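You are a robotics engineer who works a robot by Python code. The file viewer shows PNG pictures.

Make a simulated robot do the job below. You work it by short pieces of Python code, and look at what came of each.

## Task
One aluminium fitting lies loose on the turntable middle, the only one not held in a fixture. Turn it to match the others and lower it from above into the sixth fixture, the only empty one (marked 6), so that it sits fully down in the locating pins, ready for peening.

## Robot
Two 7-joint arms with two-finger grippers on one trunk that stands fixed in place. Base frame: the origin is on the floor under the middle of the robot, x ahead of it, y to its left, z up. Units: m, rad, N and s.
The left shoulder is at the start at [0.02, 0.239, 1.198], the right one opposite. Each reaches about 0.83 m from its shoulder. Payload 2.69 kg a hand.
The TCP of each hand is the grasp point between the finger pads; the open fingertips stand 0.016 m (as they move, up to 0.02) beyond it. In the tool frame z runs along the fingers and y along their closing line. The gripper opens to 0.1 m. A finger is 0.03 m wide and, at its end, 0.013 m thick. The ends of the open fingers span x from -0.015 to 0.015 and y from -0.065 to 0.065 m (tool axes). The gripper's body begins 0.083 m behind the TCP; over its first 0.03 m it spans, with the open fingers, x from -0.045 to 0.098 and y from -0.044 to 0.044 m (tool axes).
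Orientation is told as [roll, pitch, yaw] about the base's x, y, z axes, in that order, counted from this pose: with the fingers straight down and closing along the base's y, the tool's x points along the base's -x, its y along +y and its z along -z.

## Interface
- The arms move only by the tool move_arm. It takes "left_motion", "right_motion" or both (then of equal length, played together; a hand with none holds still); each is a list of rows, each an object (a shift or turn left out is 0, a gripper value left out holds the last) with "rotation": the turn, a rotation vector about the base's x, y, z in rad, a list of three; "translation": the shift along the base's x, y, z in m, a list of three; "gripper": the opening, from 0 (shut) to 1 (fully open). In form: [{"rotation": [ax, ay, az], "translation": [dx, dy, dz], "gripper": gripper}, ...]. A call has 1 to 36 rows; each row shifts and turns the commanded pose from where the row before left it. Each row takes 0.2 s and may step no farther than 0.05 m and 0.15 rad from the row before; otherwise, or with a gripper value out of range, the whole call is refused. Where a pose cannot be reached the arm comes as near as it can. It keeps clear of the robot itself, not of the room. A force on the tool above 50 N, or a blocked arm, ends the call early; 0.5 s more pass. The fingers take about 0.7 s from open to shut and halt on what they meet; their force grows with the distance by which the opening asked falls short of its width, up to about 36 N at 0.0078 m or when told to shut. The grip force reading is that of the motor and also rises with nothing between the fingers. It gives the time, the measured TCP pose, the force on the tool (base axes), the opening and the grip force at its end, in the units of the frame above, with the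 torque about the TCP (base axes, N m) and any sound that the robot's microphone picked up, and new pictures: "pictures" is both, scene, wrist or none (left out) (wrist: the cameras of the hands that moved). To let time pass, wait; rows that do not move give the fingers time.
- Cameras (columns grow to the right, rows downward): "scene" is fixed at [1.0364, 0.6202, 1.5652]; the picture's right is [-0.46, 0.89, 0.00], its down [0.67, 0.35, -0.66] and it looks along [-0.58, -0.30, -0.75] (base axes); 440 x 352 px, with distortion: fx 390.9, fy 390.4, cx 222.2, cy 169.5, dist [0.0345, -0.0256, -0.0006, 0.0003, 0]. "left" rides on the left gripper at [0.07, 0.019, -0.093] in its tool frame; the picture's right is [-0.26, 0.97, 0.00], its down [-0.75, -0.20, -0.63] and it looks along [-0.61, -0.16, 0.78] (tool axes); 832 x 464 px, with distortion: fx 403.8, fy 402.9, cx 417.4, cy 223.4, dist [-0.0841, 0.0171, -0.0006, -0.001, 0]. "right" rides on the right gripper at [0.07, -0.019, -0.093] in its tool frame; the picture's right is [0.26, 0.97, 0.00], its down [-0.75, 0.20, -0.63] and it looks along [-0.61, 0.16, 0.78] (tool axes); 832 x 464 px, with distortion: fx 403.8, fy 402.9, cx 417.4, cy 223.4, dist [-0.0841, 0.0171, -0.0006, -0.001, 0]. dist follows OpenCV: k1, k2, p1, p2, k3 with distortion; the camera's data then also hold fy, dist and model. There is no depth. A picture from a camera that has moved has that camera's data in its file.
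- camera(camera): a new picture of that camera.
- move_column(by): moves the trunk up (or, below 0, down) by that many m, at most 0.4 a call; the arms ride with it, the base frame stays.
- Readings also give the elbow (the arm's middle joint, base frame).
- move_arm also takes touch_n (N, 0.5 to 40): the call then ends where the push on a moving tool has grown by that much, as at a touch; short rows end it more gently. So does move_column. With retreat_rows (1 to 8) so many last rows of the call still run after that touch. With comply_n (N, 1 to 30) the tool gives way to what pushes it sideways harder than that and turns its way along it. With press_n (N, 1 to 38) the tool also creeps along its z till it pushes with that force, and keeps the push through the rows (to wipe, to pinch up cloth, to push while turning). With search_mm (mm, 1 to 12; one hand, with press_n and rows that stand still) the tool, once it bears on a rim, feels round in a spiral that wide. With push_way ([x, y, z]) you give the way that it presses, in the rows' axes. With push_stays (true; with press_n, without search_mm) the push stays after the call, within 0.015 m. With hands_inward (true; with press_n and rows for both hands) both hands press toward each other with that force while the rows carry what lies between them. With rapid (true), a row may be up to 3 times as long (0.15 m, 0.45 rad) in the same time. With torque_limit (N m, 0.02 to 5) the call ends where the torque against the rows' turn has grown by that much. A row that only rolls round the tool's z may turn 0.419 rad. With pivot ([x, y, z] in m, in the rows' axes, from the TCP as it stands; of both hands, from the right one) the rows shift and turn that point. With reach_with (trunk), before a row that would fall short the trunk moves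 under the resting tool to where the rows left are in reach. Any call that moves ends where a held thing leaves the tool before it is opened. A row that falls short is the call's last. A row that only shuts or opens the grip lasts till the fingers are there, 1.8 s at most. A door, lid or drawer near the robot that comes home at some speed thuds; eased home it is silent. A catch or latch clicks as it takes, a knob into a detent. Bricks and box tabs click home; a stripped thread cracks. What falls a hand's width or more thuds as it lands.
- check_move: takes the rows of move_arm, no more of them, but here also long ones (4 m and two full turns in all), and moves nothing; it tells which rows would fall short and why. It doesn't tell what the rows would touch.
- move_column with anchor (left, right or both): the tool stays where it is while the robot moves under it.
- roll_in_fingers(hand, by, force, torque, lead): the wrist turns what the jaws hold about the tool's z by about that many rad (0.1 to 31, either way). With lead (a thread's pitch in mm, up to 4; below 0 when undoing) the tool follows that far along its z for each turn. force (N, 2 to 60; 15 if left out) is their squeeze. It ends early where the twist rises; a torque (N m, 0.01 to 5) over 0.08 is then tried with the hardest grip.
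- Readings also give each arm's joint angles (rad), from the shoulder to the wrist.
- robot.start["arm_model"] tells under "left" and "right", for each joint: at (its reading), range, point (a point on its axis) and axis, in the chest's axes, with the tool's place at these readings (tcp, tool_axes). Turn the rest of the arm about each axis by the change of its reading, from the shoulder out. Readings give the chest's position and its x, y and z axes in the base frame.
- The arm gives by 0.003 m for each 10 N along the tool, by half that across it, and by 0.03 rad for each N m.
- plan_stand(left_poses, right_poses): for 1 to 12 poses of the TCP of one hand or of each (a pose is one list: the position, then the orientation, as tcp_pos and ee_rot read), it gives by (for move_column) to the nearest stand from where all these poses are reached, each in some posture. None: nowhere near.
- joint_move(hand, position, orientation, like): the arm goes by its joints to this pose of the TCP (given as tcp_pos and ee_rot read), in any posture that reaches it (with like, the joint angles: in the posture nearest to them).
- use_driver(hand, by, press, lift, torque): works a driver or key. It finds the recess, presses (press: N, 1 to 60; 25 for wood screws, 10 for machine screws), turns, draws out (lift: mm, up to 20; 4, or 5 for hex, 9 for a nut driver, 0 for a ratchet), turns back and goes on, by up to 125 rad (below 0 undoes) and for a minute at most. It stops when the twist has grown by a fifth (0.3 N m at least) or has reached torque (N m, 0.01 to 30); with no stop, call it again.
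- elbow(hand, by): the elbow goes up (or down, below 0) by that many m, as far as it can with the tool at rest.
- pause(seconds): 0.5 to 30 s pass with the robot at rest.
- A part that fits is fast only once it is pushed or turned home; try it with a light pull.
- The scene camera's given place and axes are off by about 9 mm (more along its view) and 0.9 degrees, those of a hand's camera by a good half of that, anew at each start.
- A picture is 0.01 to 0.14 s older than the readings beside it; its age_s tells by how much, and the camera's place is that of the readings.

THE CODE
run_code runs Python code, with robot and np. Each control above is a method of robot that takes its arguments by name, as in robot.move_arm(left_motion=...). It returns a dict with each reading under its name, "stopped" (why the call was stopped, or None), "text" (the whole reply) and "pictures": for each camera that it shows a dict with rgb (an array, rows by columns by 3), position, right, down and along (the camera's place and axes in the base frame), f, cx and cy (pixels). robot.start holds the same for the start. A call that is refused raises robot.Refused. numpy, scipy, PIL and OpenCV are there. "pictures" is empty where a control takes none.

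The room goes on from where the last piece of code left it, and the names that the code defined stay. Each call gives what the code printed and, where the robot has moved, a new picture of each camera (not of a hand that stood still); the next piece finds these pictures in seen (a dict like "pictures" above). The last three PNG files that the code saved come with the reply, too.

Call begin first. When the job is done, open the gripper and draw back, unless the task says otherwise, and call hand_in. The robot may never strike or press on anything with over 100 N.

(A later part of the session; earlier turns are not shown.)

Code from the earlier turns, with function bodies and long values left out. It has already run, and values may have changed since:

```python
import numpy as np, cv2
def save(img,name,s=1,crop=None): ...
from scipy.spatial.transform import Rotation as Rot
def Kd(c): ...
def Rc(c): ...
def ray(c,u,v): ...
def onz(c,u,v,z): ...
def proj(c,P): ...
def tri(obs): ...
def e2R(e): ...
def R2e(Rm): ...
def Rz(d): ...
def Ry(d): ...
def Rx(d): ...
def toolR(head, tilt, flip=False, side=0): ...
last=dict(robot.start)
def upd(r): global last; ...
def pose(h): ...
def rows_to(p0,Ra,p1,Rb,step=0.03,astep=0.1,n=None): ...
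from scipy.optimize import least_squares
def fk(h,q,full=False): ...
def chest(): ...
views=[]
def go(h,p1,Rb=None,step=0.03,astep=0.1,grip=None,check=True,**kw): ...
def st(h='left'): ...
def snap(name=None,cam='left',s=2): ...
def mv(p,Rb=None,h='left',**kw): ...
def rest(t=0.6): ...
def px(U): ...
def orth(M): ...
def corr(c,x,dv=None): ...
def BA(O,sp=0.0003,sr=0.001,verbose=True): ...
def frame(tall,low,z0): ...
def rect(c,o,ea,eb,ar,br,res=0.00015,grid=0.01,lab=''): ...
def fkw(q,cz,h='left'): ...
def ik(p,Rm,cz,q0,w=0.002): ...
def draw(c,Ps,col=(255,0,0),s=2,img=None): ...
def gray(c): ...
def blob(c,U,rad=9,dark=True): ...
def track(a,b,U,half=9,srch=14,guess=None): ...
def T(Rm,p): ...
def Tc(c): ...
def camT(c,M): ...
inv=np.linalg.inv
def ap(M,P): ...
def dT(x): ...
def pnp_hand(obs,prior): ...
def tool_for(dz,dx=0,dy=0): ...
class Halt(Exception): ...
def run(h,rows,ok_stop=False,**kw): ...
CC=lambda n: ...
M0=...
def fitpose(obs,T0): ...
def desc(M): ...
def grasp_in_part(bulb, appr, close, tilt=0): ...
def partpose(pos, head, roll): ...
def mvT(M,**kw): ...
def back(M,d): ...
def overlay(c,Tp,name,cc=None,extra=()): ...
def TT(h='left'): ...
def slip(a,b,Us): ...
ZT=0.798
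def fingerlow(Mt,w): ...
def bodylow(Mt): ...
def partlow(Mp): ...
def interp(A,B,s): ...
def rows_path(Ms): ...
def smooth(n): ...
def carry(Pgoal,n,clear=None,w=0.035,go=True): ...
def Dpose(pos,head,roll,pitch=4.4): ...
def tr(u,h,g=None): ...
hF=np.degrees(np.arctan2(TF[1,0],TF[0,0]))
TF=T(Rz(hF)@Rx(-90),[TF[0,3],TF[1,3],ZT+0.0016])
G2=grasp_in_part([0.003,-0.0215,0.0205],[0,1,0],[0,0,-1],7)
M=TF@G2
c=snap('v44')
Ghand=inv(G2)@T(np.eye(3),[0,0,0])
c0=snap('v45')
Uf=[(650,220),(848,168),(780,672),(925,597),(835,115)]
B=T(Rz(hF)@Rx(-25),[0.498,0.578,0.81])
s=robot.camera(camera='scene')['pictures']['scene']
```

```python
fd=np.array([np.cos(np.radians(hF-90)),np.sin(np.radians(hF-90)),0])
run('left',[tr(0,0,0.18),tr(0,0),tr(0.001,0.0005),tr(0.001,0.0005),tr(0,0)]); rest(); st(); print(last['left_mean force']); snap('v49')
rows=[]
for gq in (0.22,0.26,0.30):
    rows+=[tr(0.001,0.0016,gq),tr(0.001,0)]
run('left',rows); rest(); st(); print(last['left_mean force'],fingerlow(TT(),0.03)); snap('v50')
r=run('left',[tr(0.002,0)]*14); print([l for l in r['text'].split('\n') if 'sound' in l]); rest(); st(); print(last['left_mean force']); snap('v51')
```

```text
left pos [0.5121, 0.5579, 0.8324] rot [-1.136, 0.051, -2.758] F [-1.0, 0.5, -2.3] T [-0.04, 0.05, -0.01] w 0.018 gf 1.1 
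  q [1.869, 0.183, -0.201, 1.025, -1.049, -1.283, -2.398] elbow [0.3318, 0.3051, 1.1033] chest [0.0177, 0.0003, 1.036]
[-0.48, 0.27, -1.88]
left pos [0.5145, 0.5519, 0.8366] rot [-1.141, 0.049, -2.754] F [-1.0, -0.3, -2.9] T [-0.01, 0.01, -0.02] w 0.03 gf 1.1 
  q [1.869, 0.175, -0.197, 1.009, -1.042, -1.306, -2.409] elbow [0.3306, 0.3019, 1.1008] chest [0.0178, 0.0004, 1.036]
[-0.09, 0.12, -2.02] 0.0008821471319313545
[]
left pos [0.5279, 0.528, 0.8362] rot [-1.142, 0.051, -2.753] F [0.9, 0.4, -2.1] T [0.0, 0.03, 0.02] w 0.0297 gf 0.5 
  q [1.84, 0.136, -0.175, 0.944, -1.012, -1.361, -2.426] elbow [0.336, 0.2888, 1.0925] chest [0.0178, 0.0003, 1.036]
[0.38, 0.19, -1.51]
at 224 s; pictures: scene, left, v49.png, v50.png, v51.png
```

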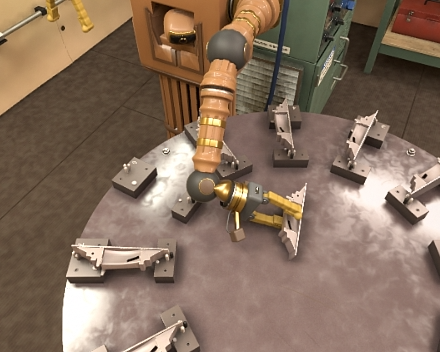

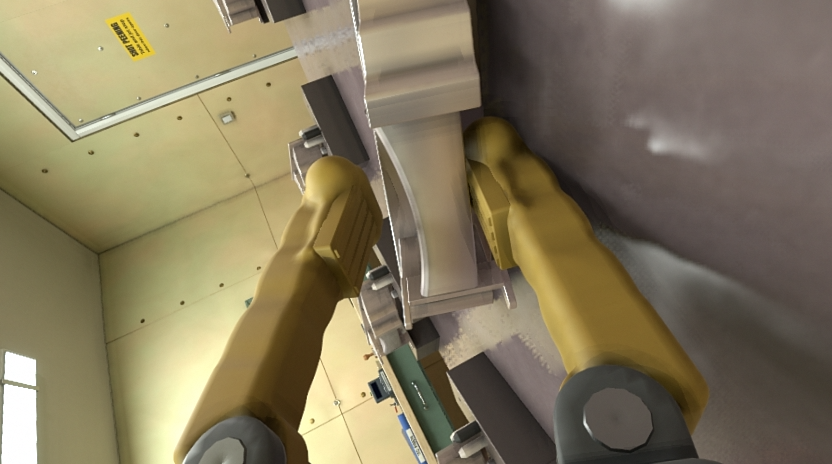

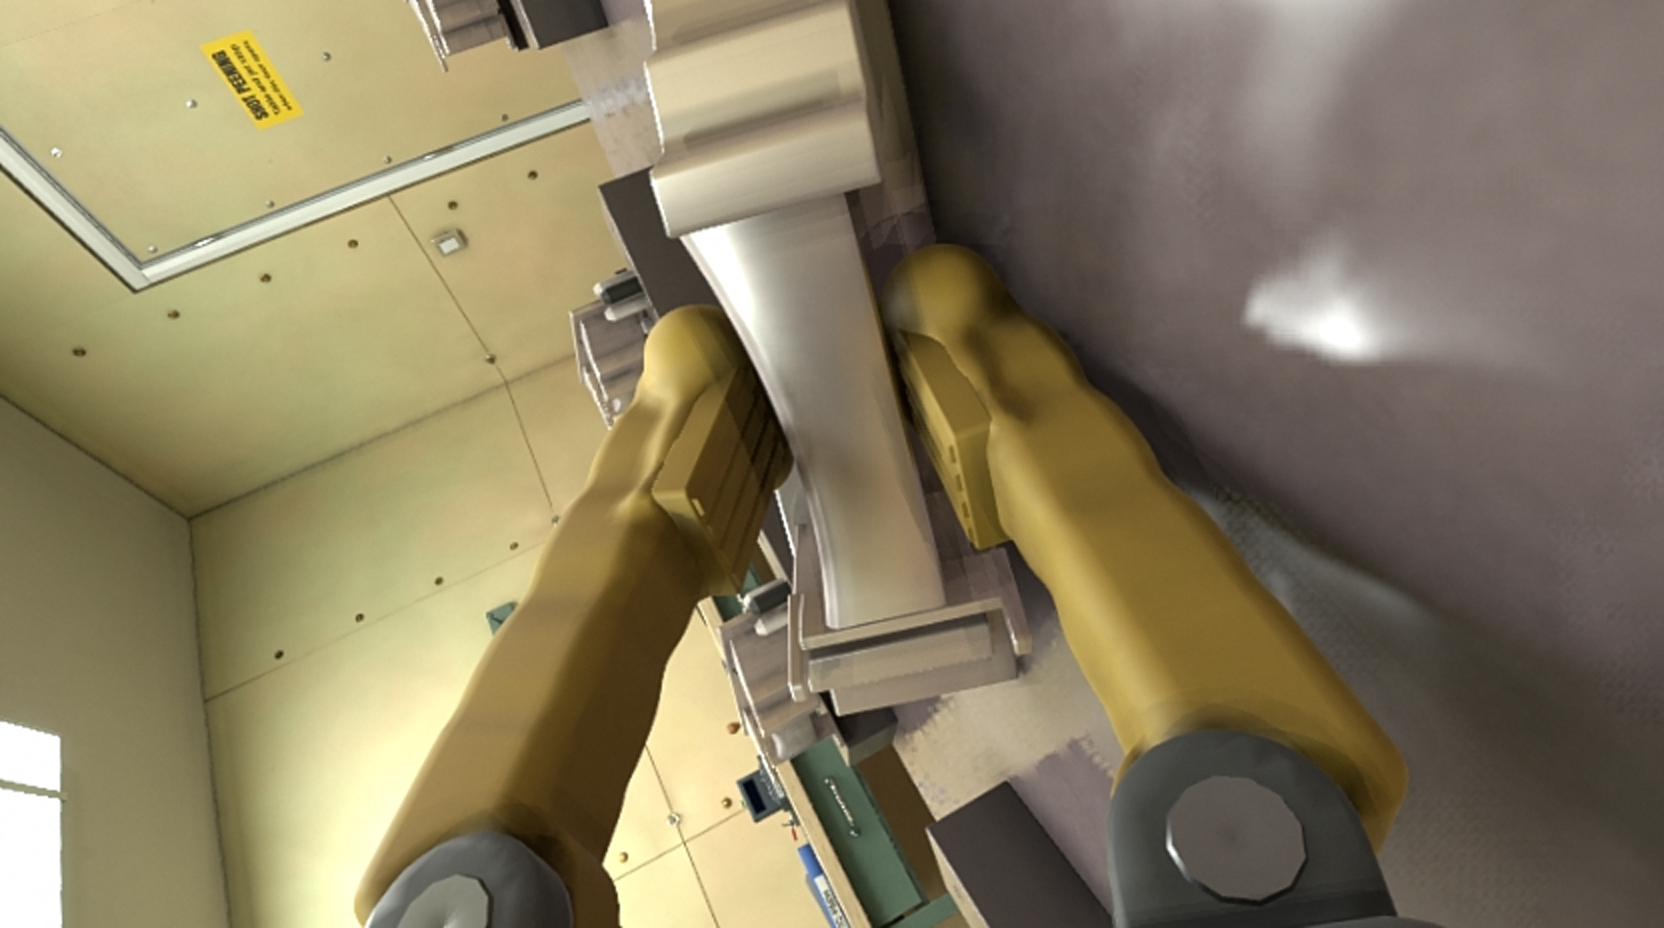

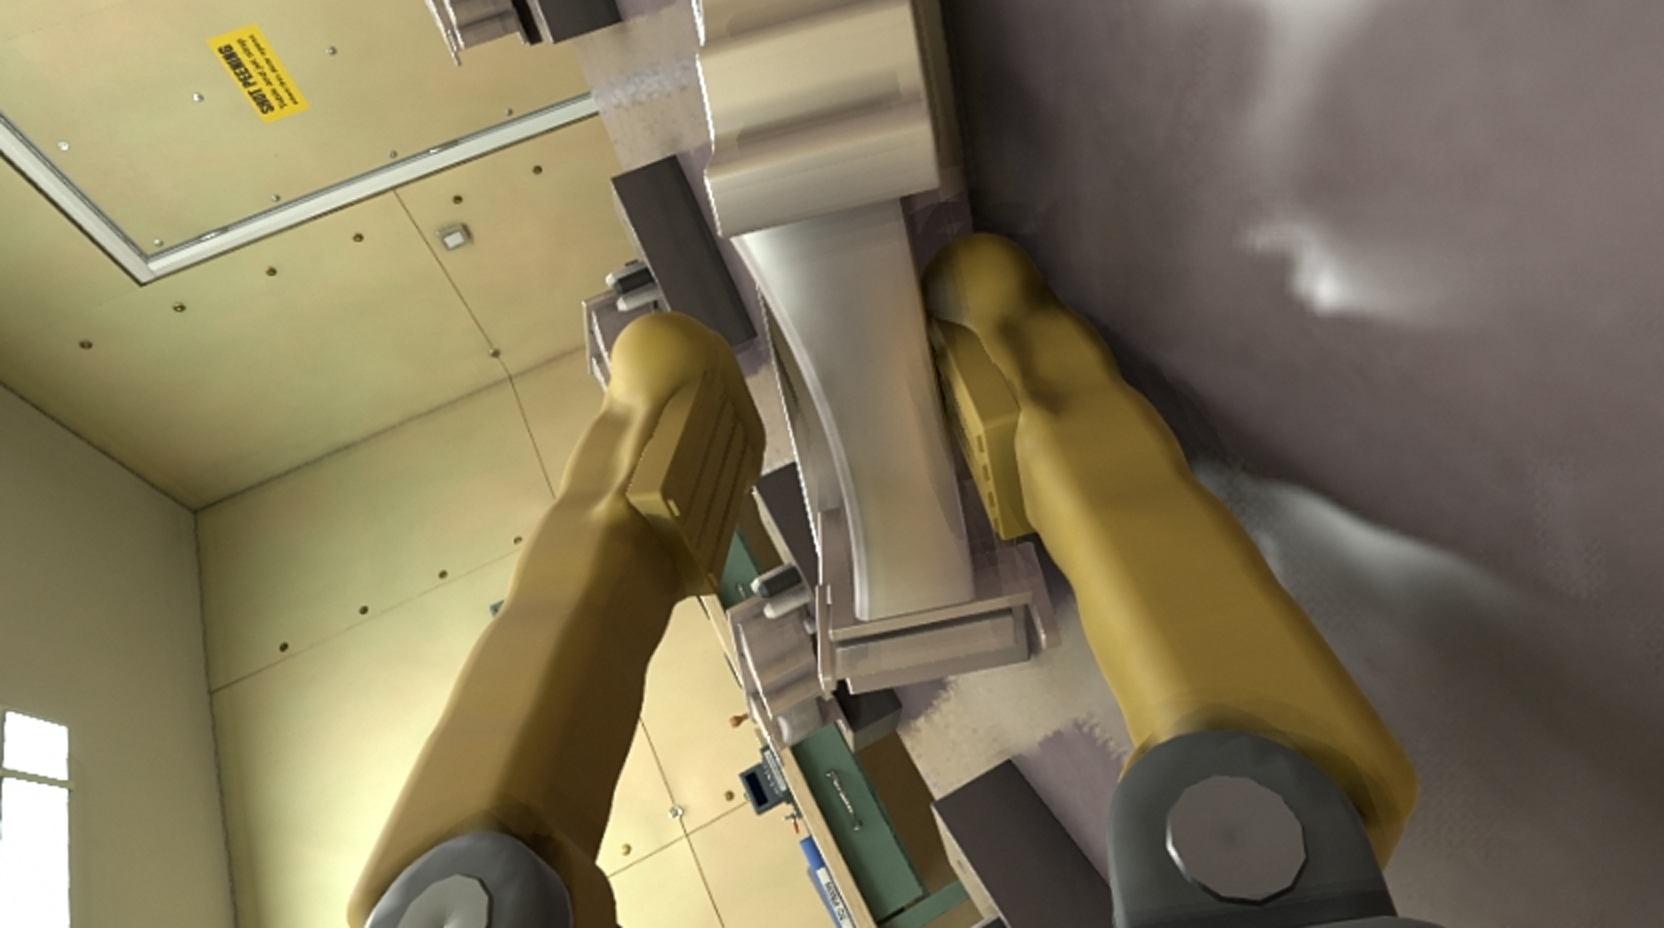

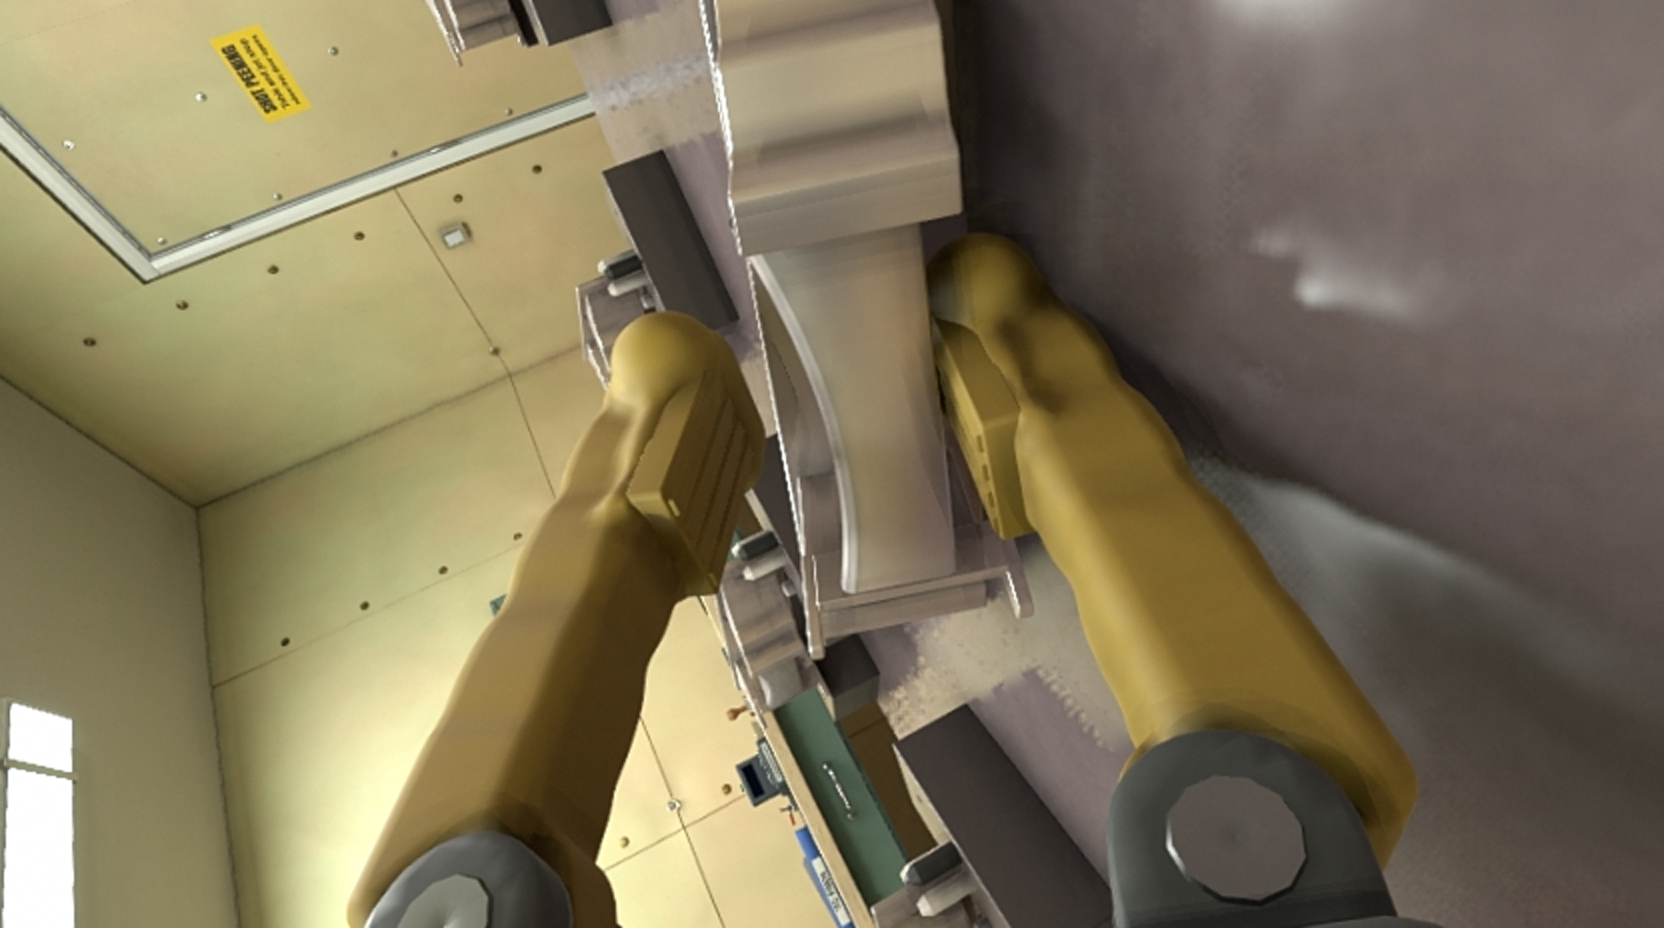

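```python
A=TT(); w0=0.030
def bulb(w): return np.array([0,w/2+0.010,0.011-0.004*max(0,(w-0.046)/0.054)**2])
b0=ap(A,bulb(w0)); ax=np.array([np.cos(np.radians(hF)),np.sin(np.radians(hF)),0])
Ms=[A]; ws=[]
for i in range(1,11):
    w=w0+0.004*i; Rm=Rot.from_rotvec(-ax*np.radians(3.3*i)).as_matrix()@A[:3,:3]
    Ms.append(T(Rm,b0+fd*0.0004*i+[0,0,0.0001*i]-Rm@bulb(w))); ws.append(w*10)
print(Ms[-1][:3,2],A[:3,2],fingerlow(Ms[-1],0.07))
rows=[]
for r_,gq in zip(rows_path(Ms),ws): rows+=[r_,{'gripper':gq}]
print(robot.check_move(left_motion=rows)['text'])
r=run('left',rows); rest(); st(); print(last['left_mean force']); snap('v52')
s=robot.camera(camera='scene')['pictures']['scene']; save(s['rgb'],'sc.png',6,(200,130,360,290))
```

```text
[-0.1472  0.5234 -0.8393] [-0.325   0.8497 -0.4152] 0.0003382348258852419
every row is in reach
left pos [0.5139, 0.5511, 0.8433] rot [-0.564, 0.107, -2.706] F [0.6, -0.4, 0.8] T [-0.03, -0.03, -0.02] w 0.07 gf 0.0 
  q [2.173, 0.428, -0.061, 1.201, -0.904, -1.04, -2.543] elbow [0.2791, 0.3732, 1.179] chest [0.0176, 0.0002, 1.036]
[-0.04, -0.11, -0.09]
at 230 s; pictures: scene, left, v52.png, sc.png
```

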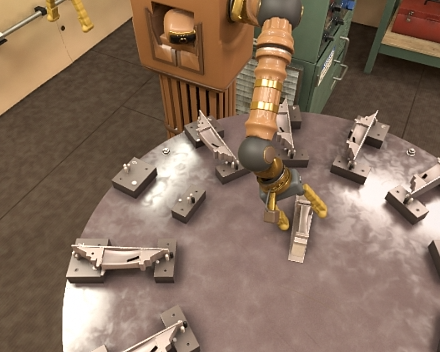

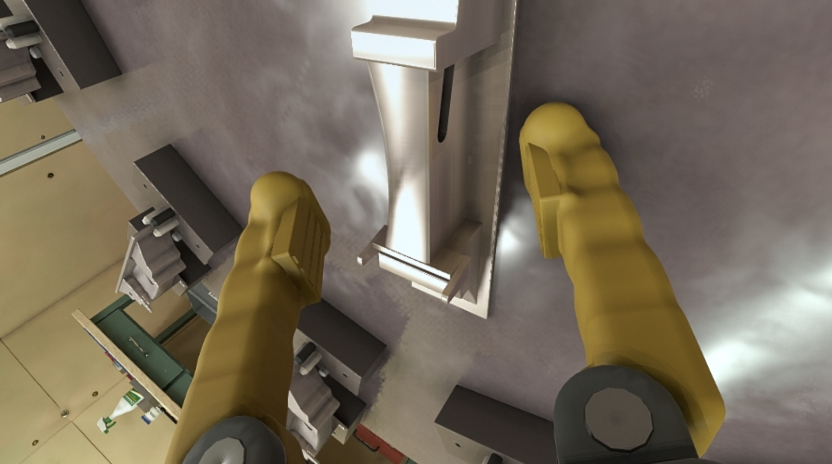

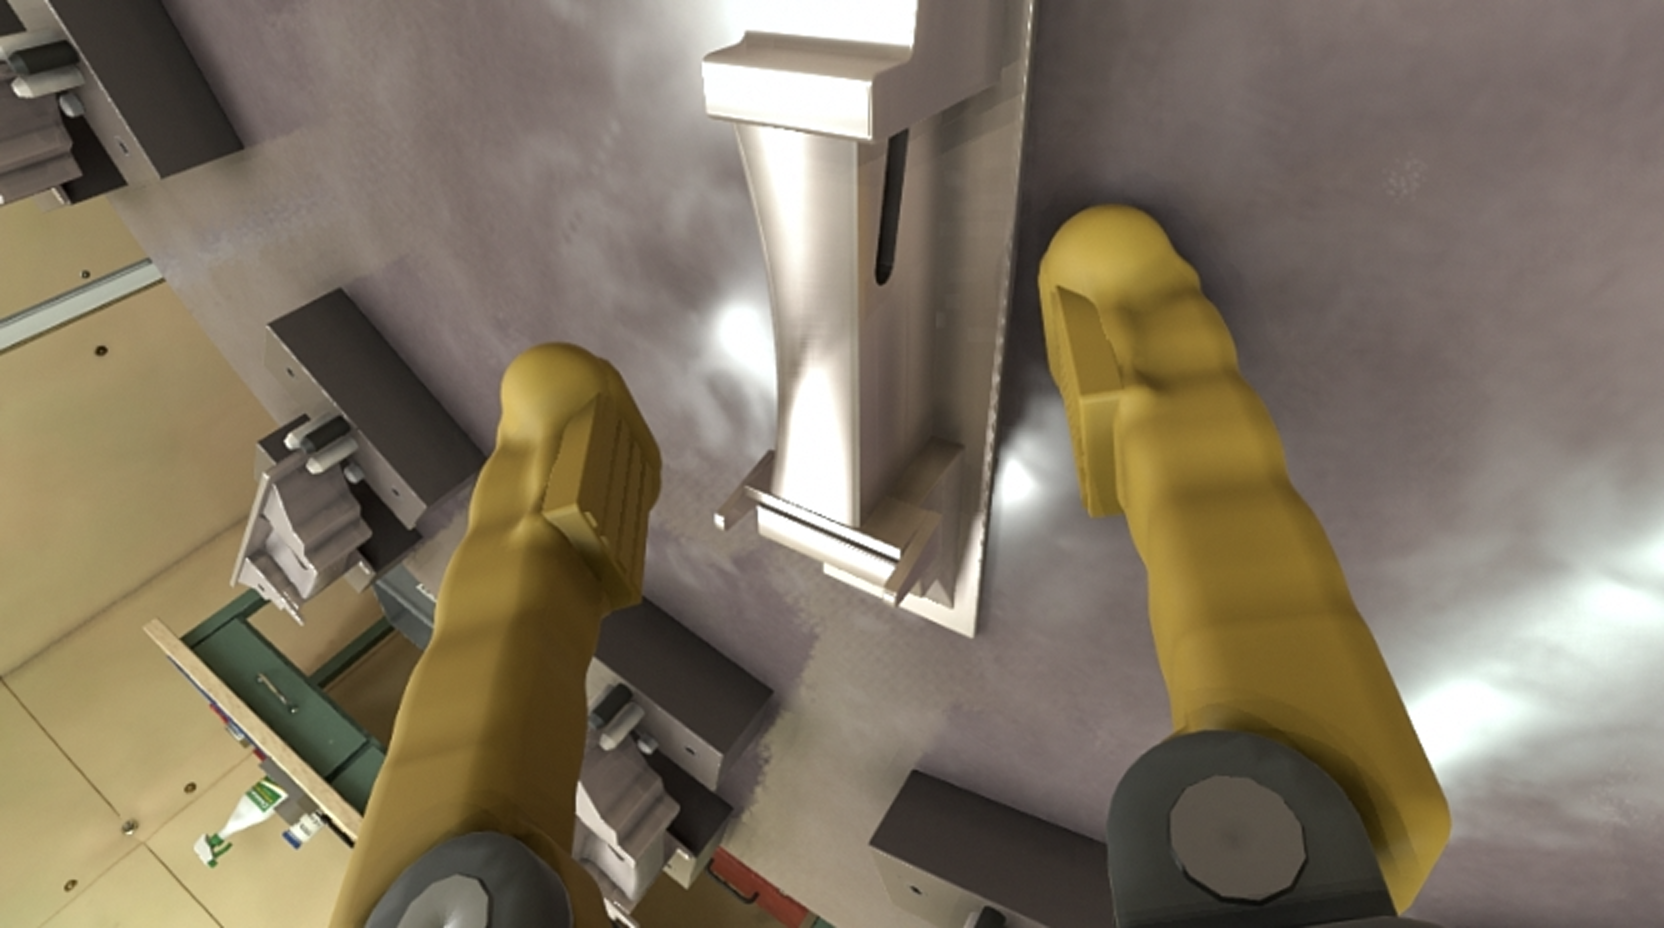

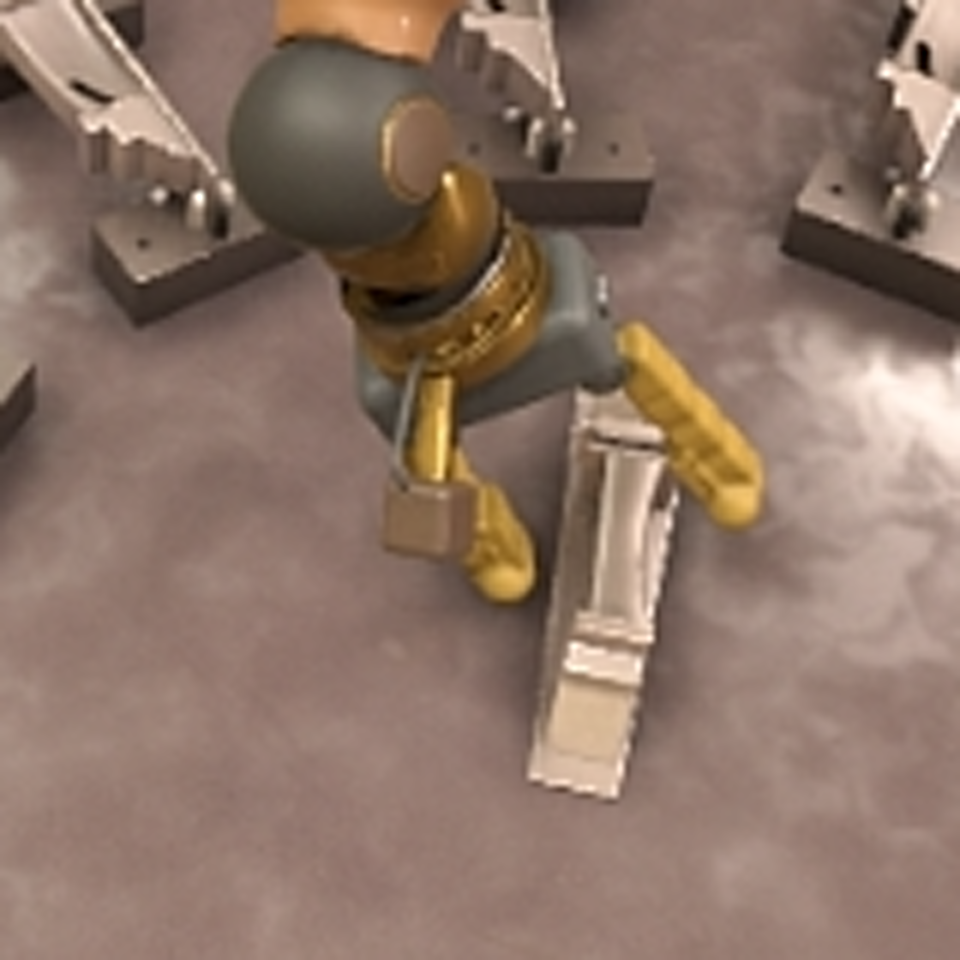

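```python
A=TT(); mvT(back(A,0.02)@np.eye(4),step=0.007); mv(TT()[:3,3]+[0,0,0.07])
mv([0.51,0.535,0.94],toolR(20,25,True)); rest(); st(); snap('v53')
mv([0.49,0.53,0.94],toolR(-80,0)); mv([0.48,0.535,0.90],toolR(15,-5)); rest(); st(); snap('v54')
```

```text
left pos [0.5097, 0.5353, 0.9382] rot [0.003, 0.436, -2.793] F [-0.6, -0.4, -0.4] T [0.01, 0.01, 0.0] w 0.07 gf 0.0 
  q [2.765, 0.792, -0.068, 1.567, -0.951, -0.719, -2.738] elbow [0.1272, 0.4716, 1.2352] chest [0.0176, 0.0002, 1.0365]
left pos [0.4803, 0.5353, 0.8981] rot [0.006, 0.092, 0.263] F [-0.4, -0.6, -0.5] T [0.0, -0.03, 0.01] w 0.07 gf 0.2 
  q [2.33, 0.417, -0.428, 1.143, 0.024, -1.178, -0.335] elbow [0.2467, 0.3798, 1.2152] chest [0.0176, 0.0002, 1.0365]
at 245 s; pictures: scene, left, v53.png, v54.png
```

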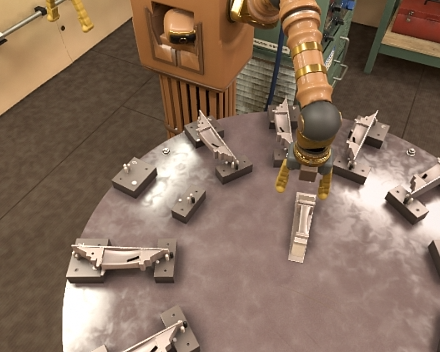

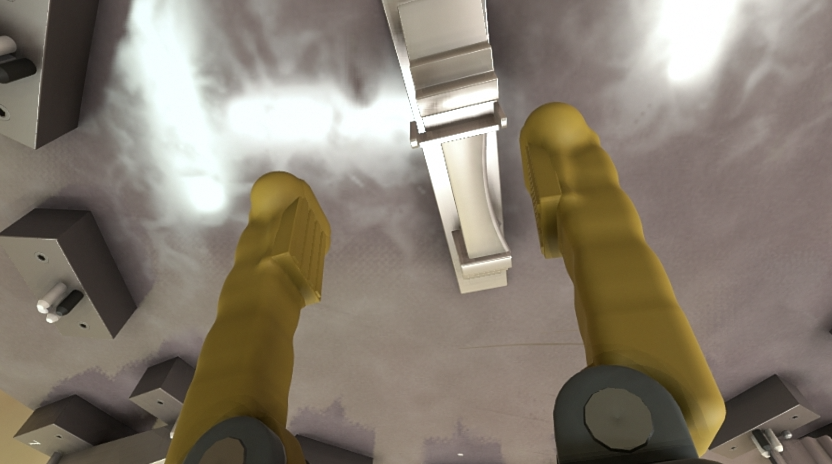

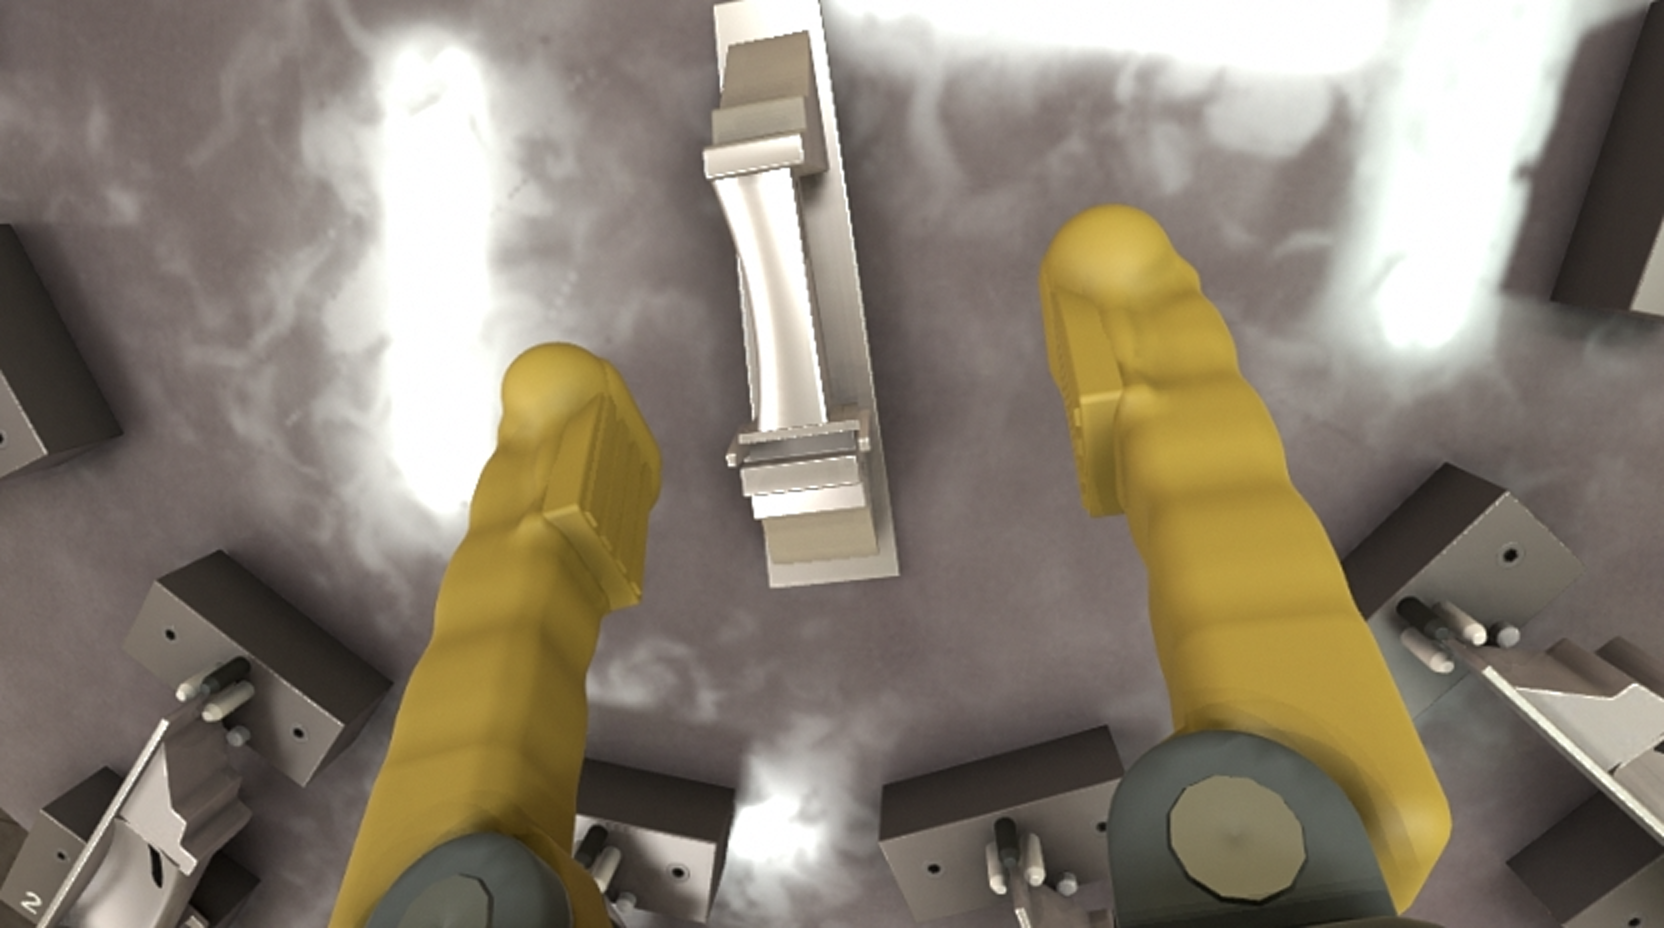

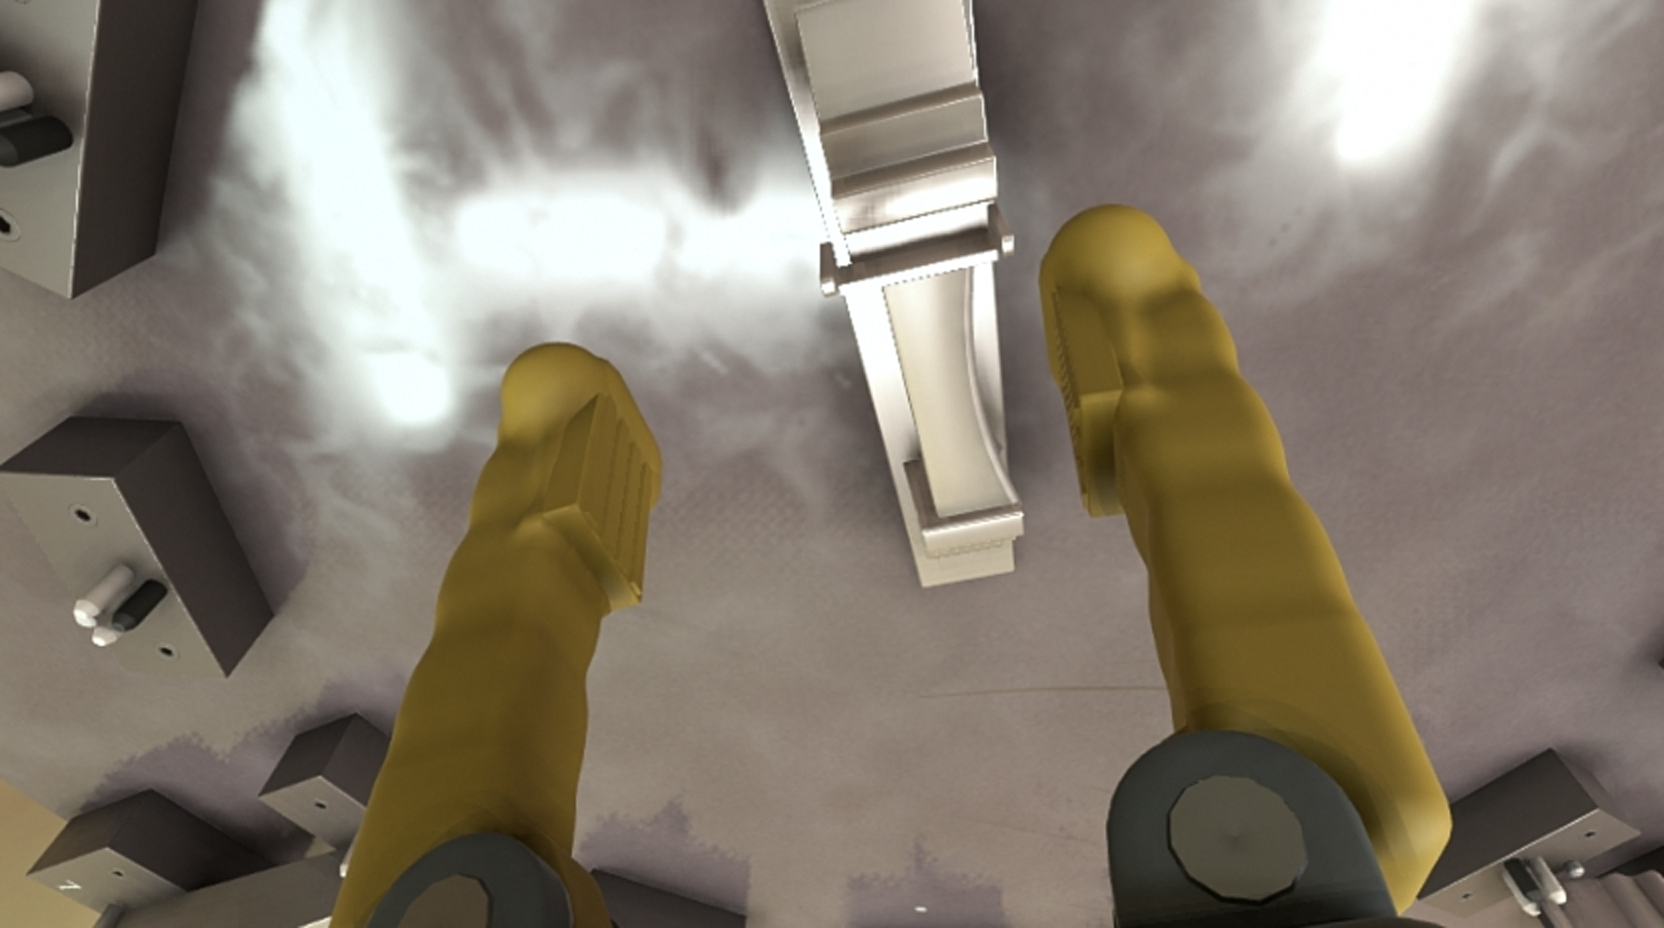

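```python
V={v['name']:v for v in views if v.get('name')}
obs={'v53':dict(TLi=(714,5),BTi=(899,574),TTi=(770,587)),'v54':dict(BLi=(922,587),TLi=(1014,570))}
def fitplanar(obs,pos,head,roll,z):
    mk=lambda x:T(Rz(head+np.degrees(x[2]))@Rx(roll),[pos[0]+x[0],pos[1]+x[1],z])
    def f(x): return np.concatenate([(proj(CC(v),ap(mk(x),[M0[n] for n in o]))-px(list(o.values()))).ravel() for v,o in obs.items()])
    s=least_squares(f,np.zeros(3),x_scale=1e-3); print('rms px',np.sqrt(np.mean(s.fun**2)).round(2)); return mk(s.x)
TF=fitplanar(obs,[0.52,0.54],14,-90,ZT+0.0016); desc(TF)
G2=grasp_in_part([0.003,-0.022,0.0205],[0,1,0],[0,0,1],-4); M=TF@G2; print(M[:3,2],M[:3,0])
mvT(back(M,0.06)); run('left',[{'gripper':0.42}]*3)
mvT(back(M,0.015),step=0.008,touch_n=4); mvT(M,step=0.005,touch_n=4); rest(); st()
print('tool in part',(inv(TF)@TT())[:3,3],G2[:3,3])
c=snap('v55'); overlay(c,TF,'v55',extra=('lugB','llugB','lugT'))
for gq in ((0.34,0.28,0.23,0.23),(0.19,0.19,0.19),(0.15,0.15,0.15),(0.115,0.115,0.115),(0.08,0.08,0.08)):
    run('left',[{'gripper':x} for x in gq])
st(); c=snap('v56'); overlay(c,TF,'v56',extra=('lugB','llugB','lugT'))
```

```text
rms px 0.39
origin [0.5174 0.5403 0.7996] x [0.9691 0.2468 0.    ] y [-0.  0. -1.] z [-0.2468  0.9691  0.    ] heading 14.3
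[ 0.0676  0.0172 -0.9976] [-0.9667 -0.2462 -0.0698]
left pos [0.5142, 0.5615, 0.8339] rot [0.0, -0.065, 0.247] F [0.2, -0.8, -0.4] T [0.01, 0.0, 0.0] w 0.0421 gf 0.0 
  q [2.192, 0.504, -0.351, 1.079, 0.058, -0.953, -0.387] elbow [0.2605, 0.4026, 1.176] chest [0.0176, 0.0002, 1.0365]
tool in part [ 0.0022 -0.0343  0.0214] [ 0.0022 -0.034   0.0205]
left pos [0.5138, 0.5617, 0.8335] rot [0.005, -0.065, 0.244] F [0.7, 0.4, -0.2] T [-0.05, 0.0, 0.0] w 0.0147 gf 35.4 
  q [2.196, 0.503, -0.353, 1.086, 0.056, -0.946, -0.389] elbow [0.2633, 0.4019, 1.1776] chest [0.0178, 0.0003, 1.0365]
at 256 s; pictures: scene, left, v55.png, v56.png
```

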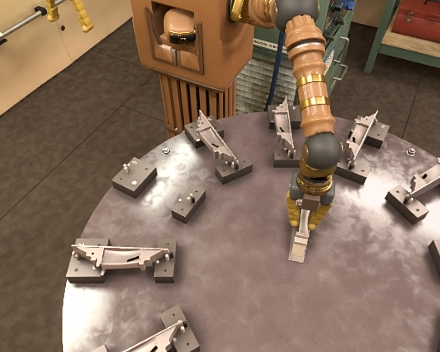

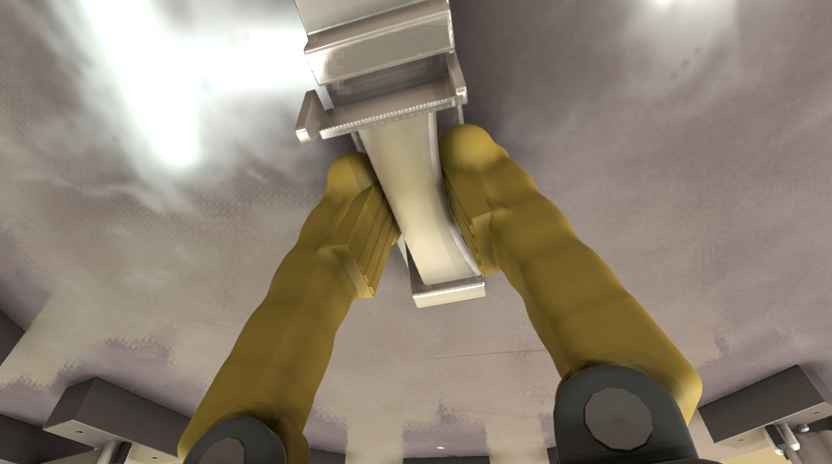

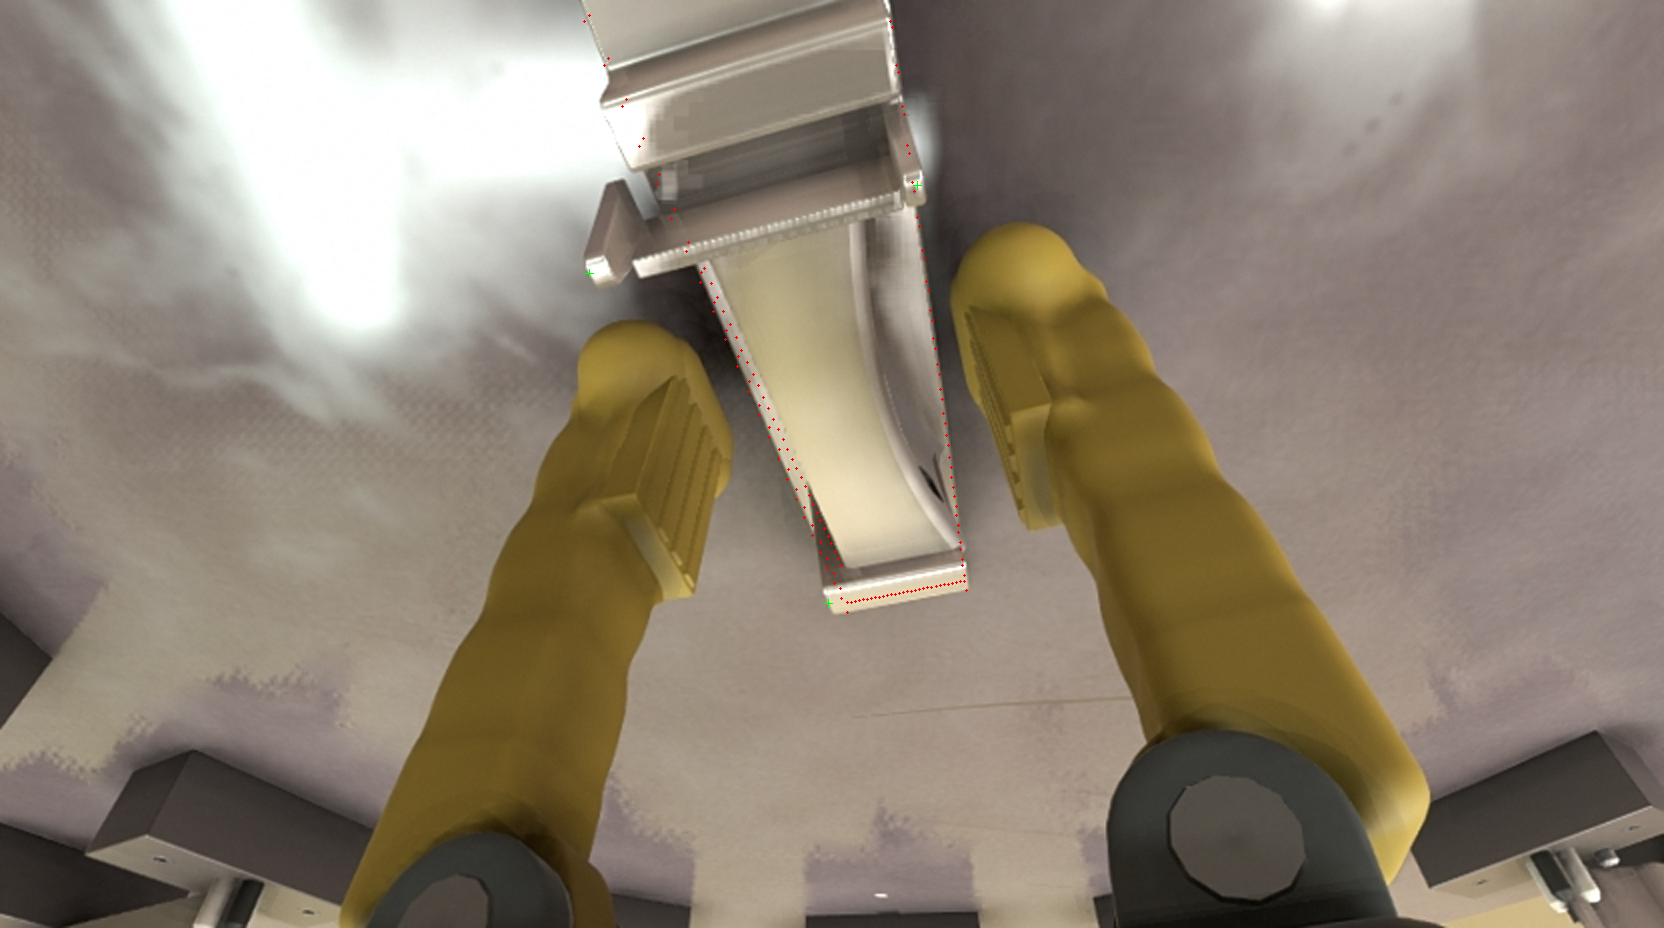

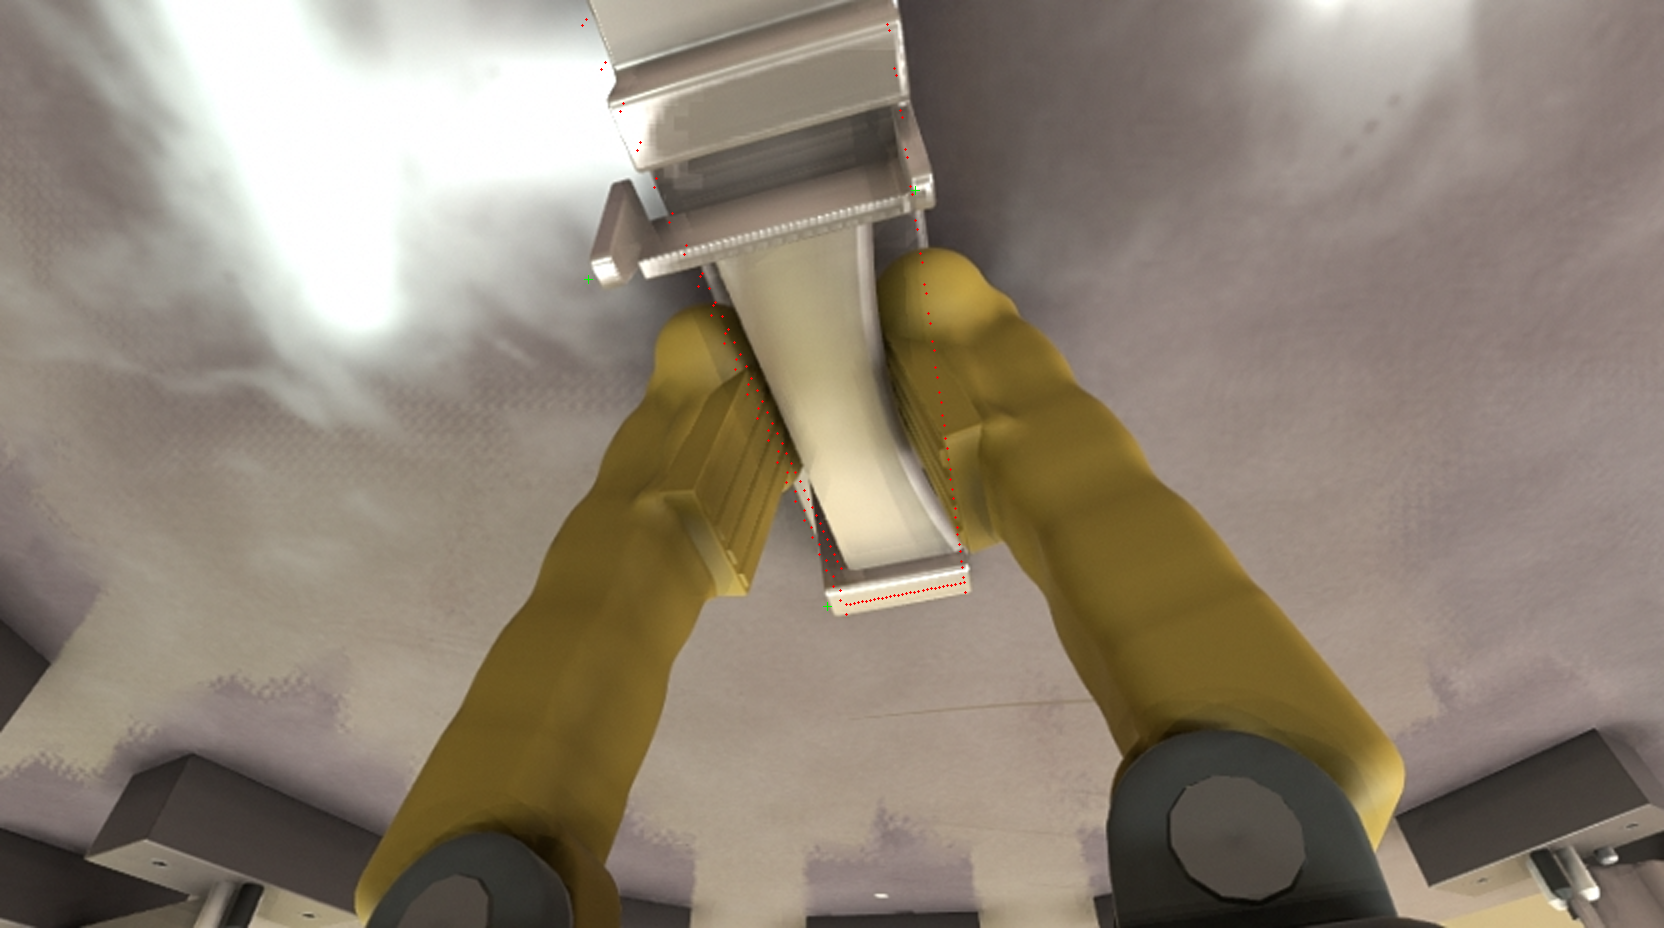

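```python
Ghand=inv(G2)
run('left',[{'translation':[0,0,0.002]}]*3); rest(); st(); print(last['left_mean force'])
hF=27
B=T(Rz(hF)@Rx(-41),[0.497,0.562,0.81]); carry(B,28,clear=0.005,w=0.0145)
r=run('left',[{'translation':[0,0,-0.001]}]*12,ok_stop=True,touch_n=2.5); rest(); st(); print(last['left_mean force'])
print('part low %.4f finger low %.4f'%(partlow(TT()@Ghand),fingerlow(TT(),0.0145)), ap(TT()@Ghand,[M0['BTo'],M0['BLo']]))
snap('v57')
```

```text
left pos [0.5134, 0.5622, 0.8402] rot [0.005, -0.067, 0.246] F [0.6, 0.5, -3.6] T [0.0, -0.05, 0.0] w 0.0147 gf 36.1 
  q [2.206, 0.499, -0.356, 1.082, 0.054, -0.958, -0.387] elbow [0.2595, 0.4023, 1.178] chest [0.0178, 0.0004, 1.0365]
[0.07, 0.03, -2.7]
every row is in reach | part low 0.0050 finger low 0.0132 body low 0.053
left pos [0.5044, 0.5517, 0.8414] rot [0.854, -0.044, 0.415] F [1.0, 0.6, -3.7] T [0.0, -0.02, 0.0] w 0.0147 gf 36.0 
  q [1.881, -0.063, -0.757, 1.143, -0.14, -0.956, 0.264] elbow [0.3349, 0.2382, 1.1147] chest [0.0179, 0.0004, 1.0365]
STOPPED stopped in row 8 (left hand): the force on the tool changed by as much as was asked; the commanded pose now lies on the row's line, as far along as the tool got
left pos [0.5048, 0.5507, 0.8371] rot [0.854, -0.044, 0.415] F [-0.1, -0.1, -2.5] T [-0.05, -0.08, 0.04] w 0.0147 gf 35.7 
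  q [1.874, -0.061, -0.756, 1.143, -0.138, -0.951, 0.269] elbow [0.3357, 0.2373, 1.1142] chest [0.0179, 0.0004, 1.0365]
[0.04, 0.13, -3.06]
part low 0.0001 finger low 0.0085 [[0.4126 0.5191 0.7984]
 [0.581  0.6041 0.7981]]
at 267 s; pictures: scene, left, v57.png
```

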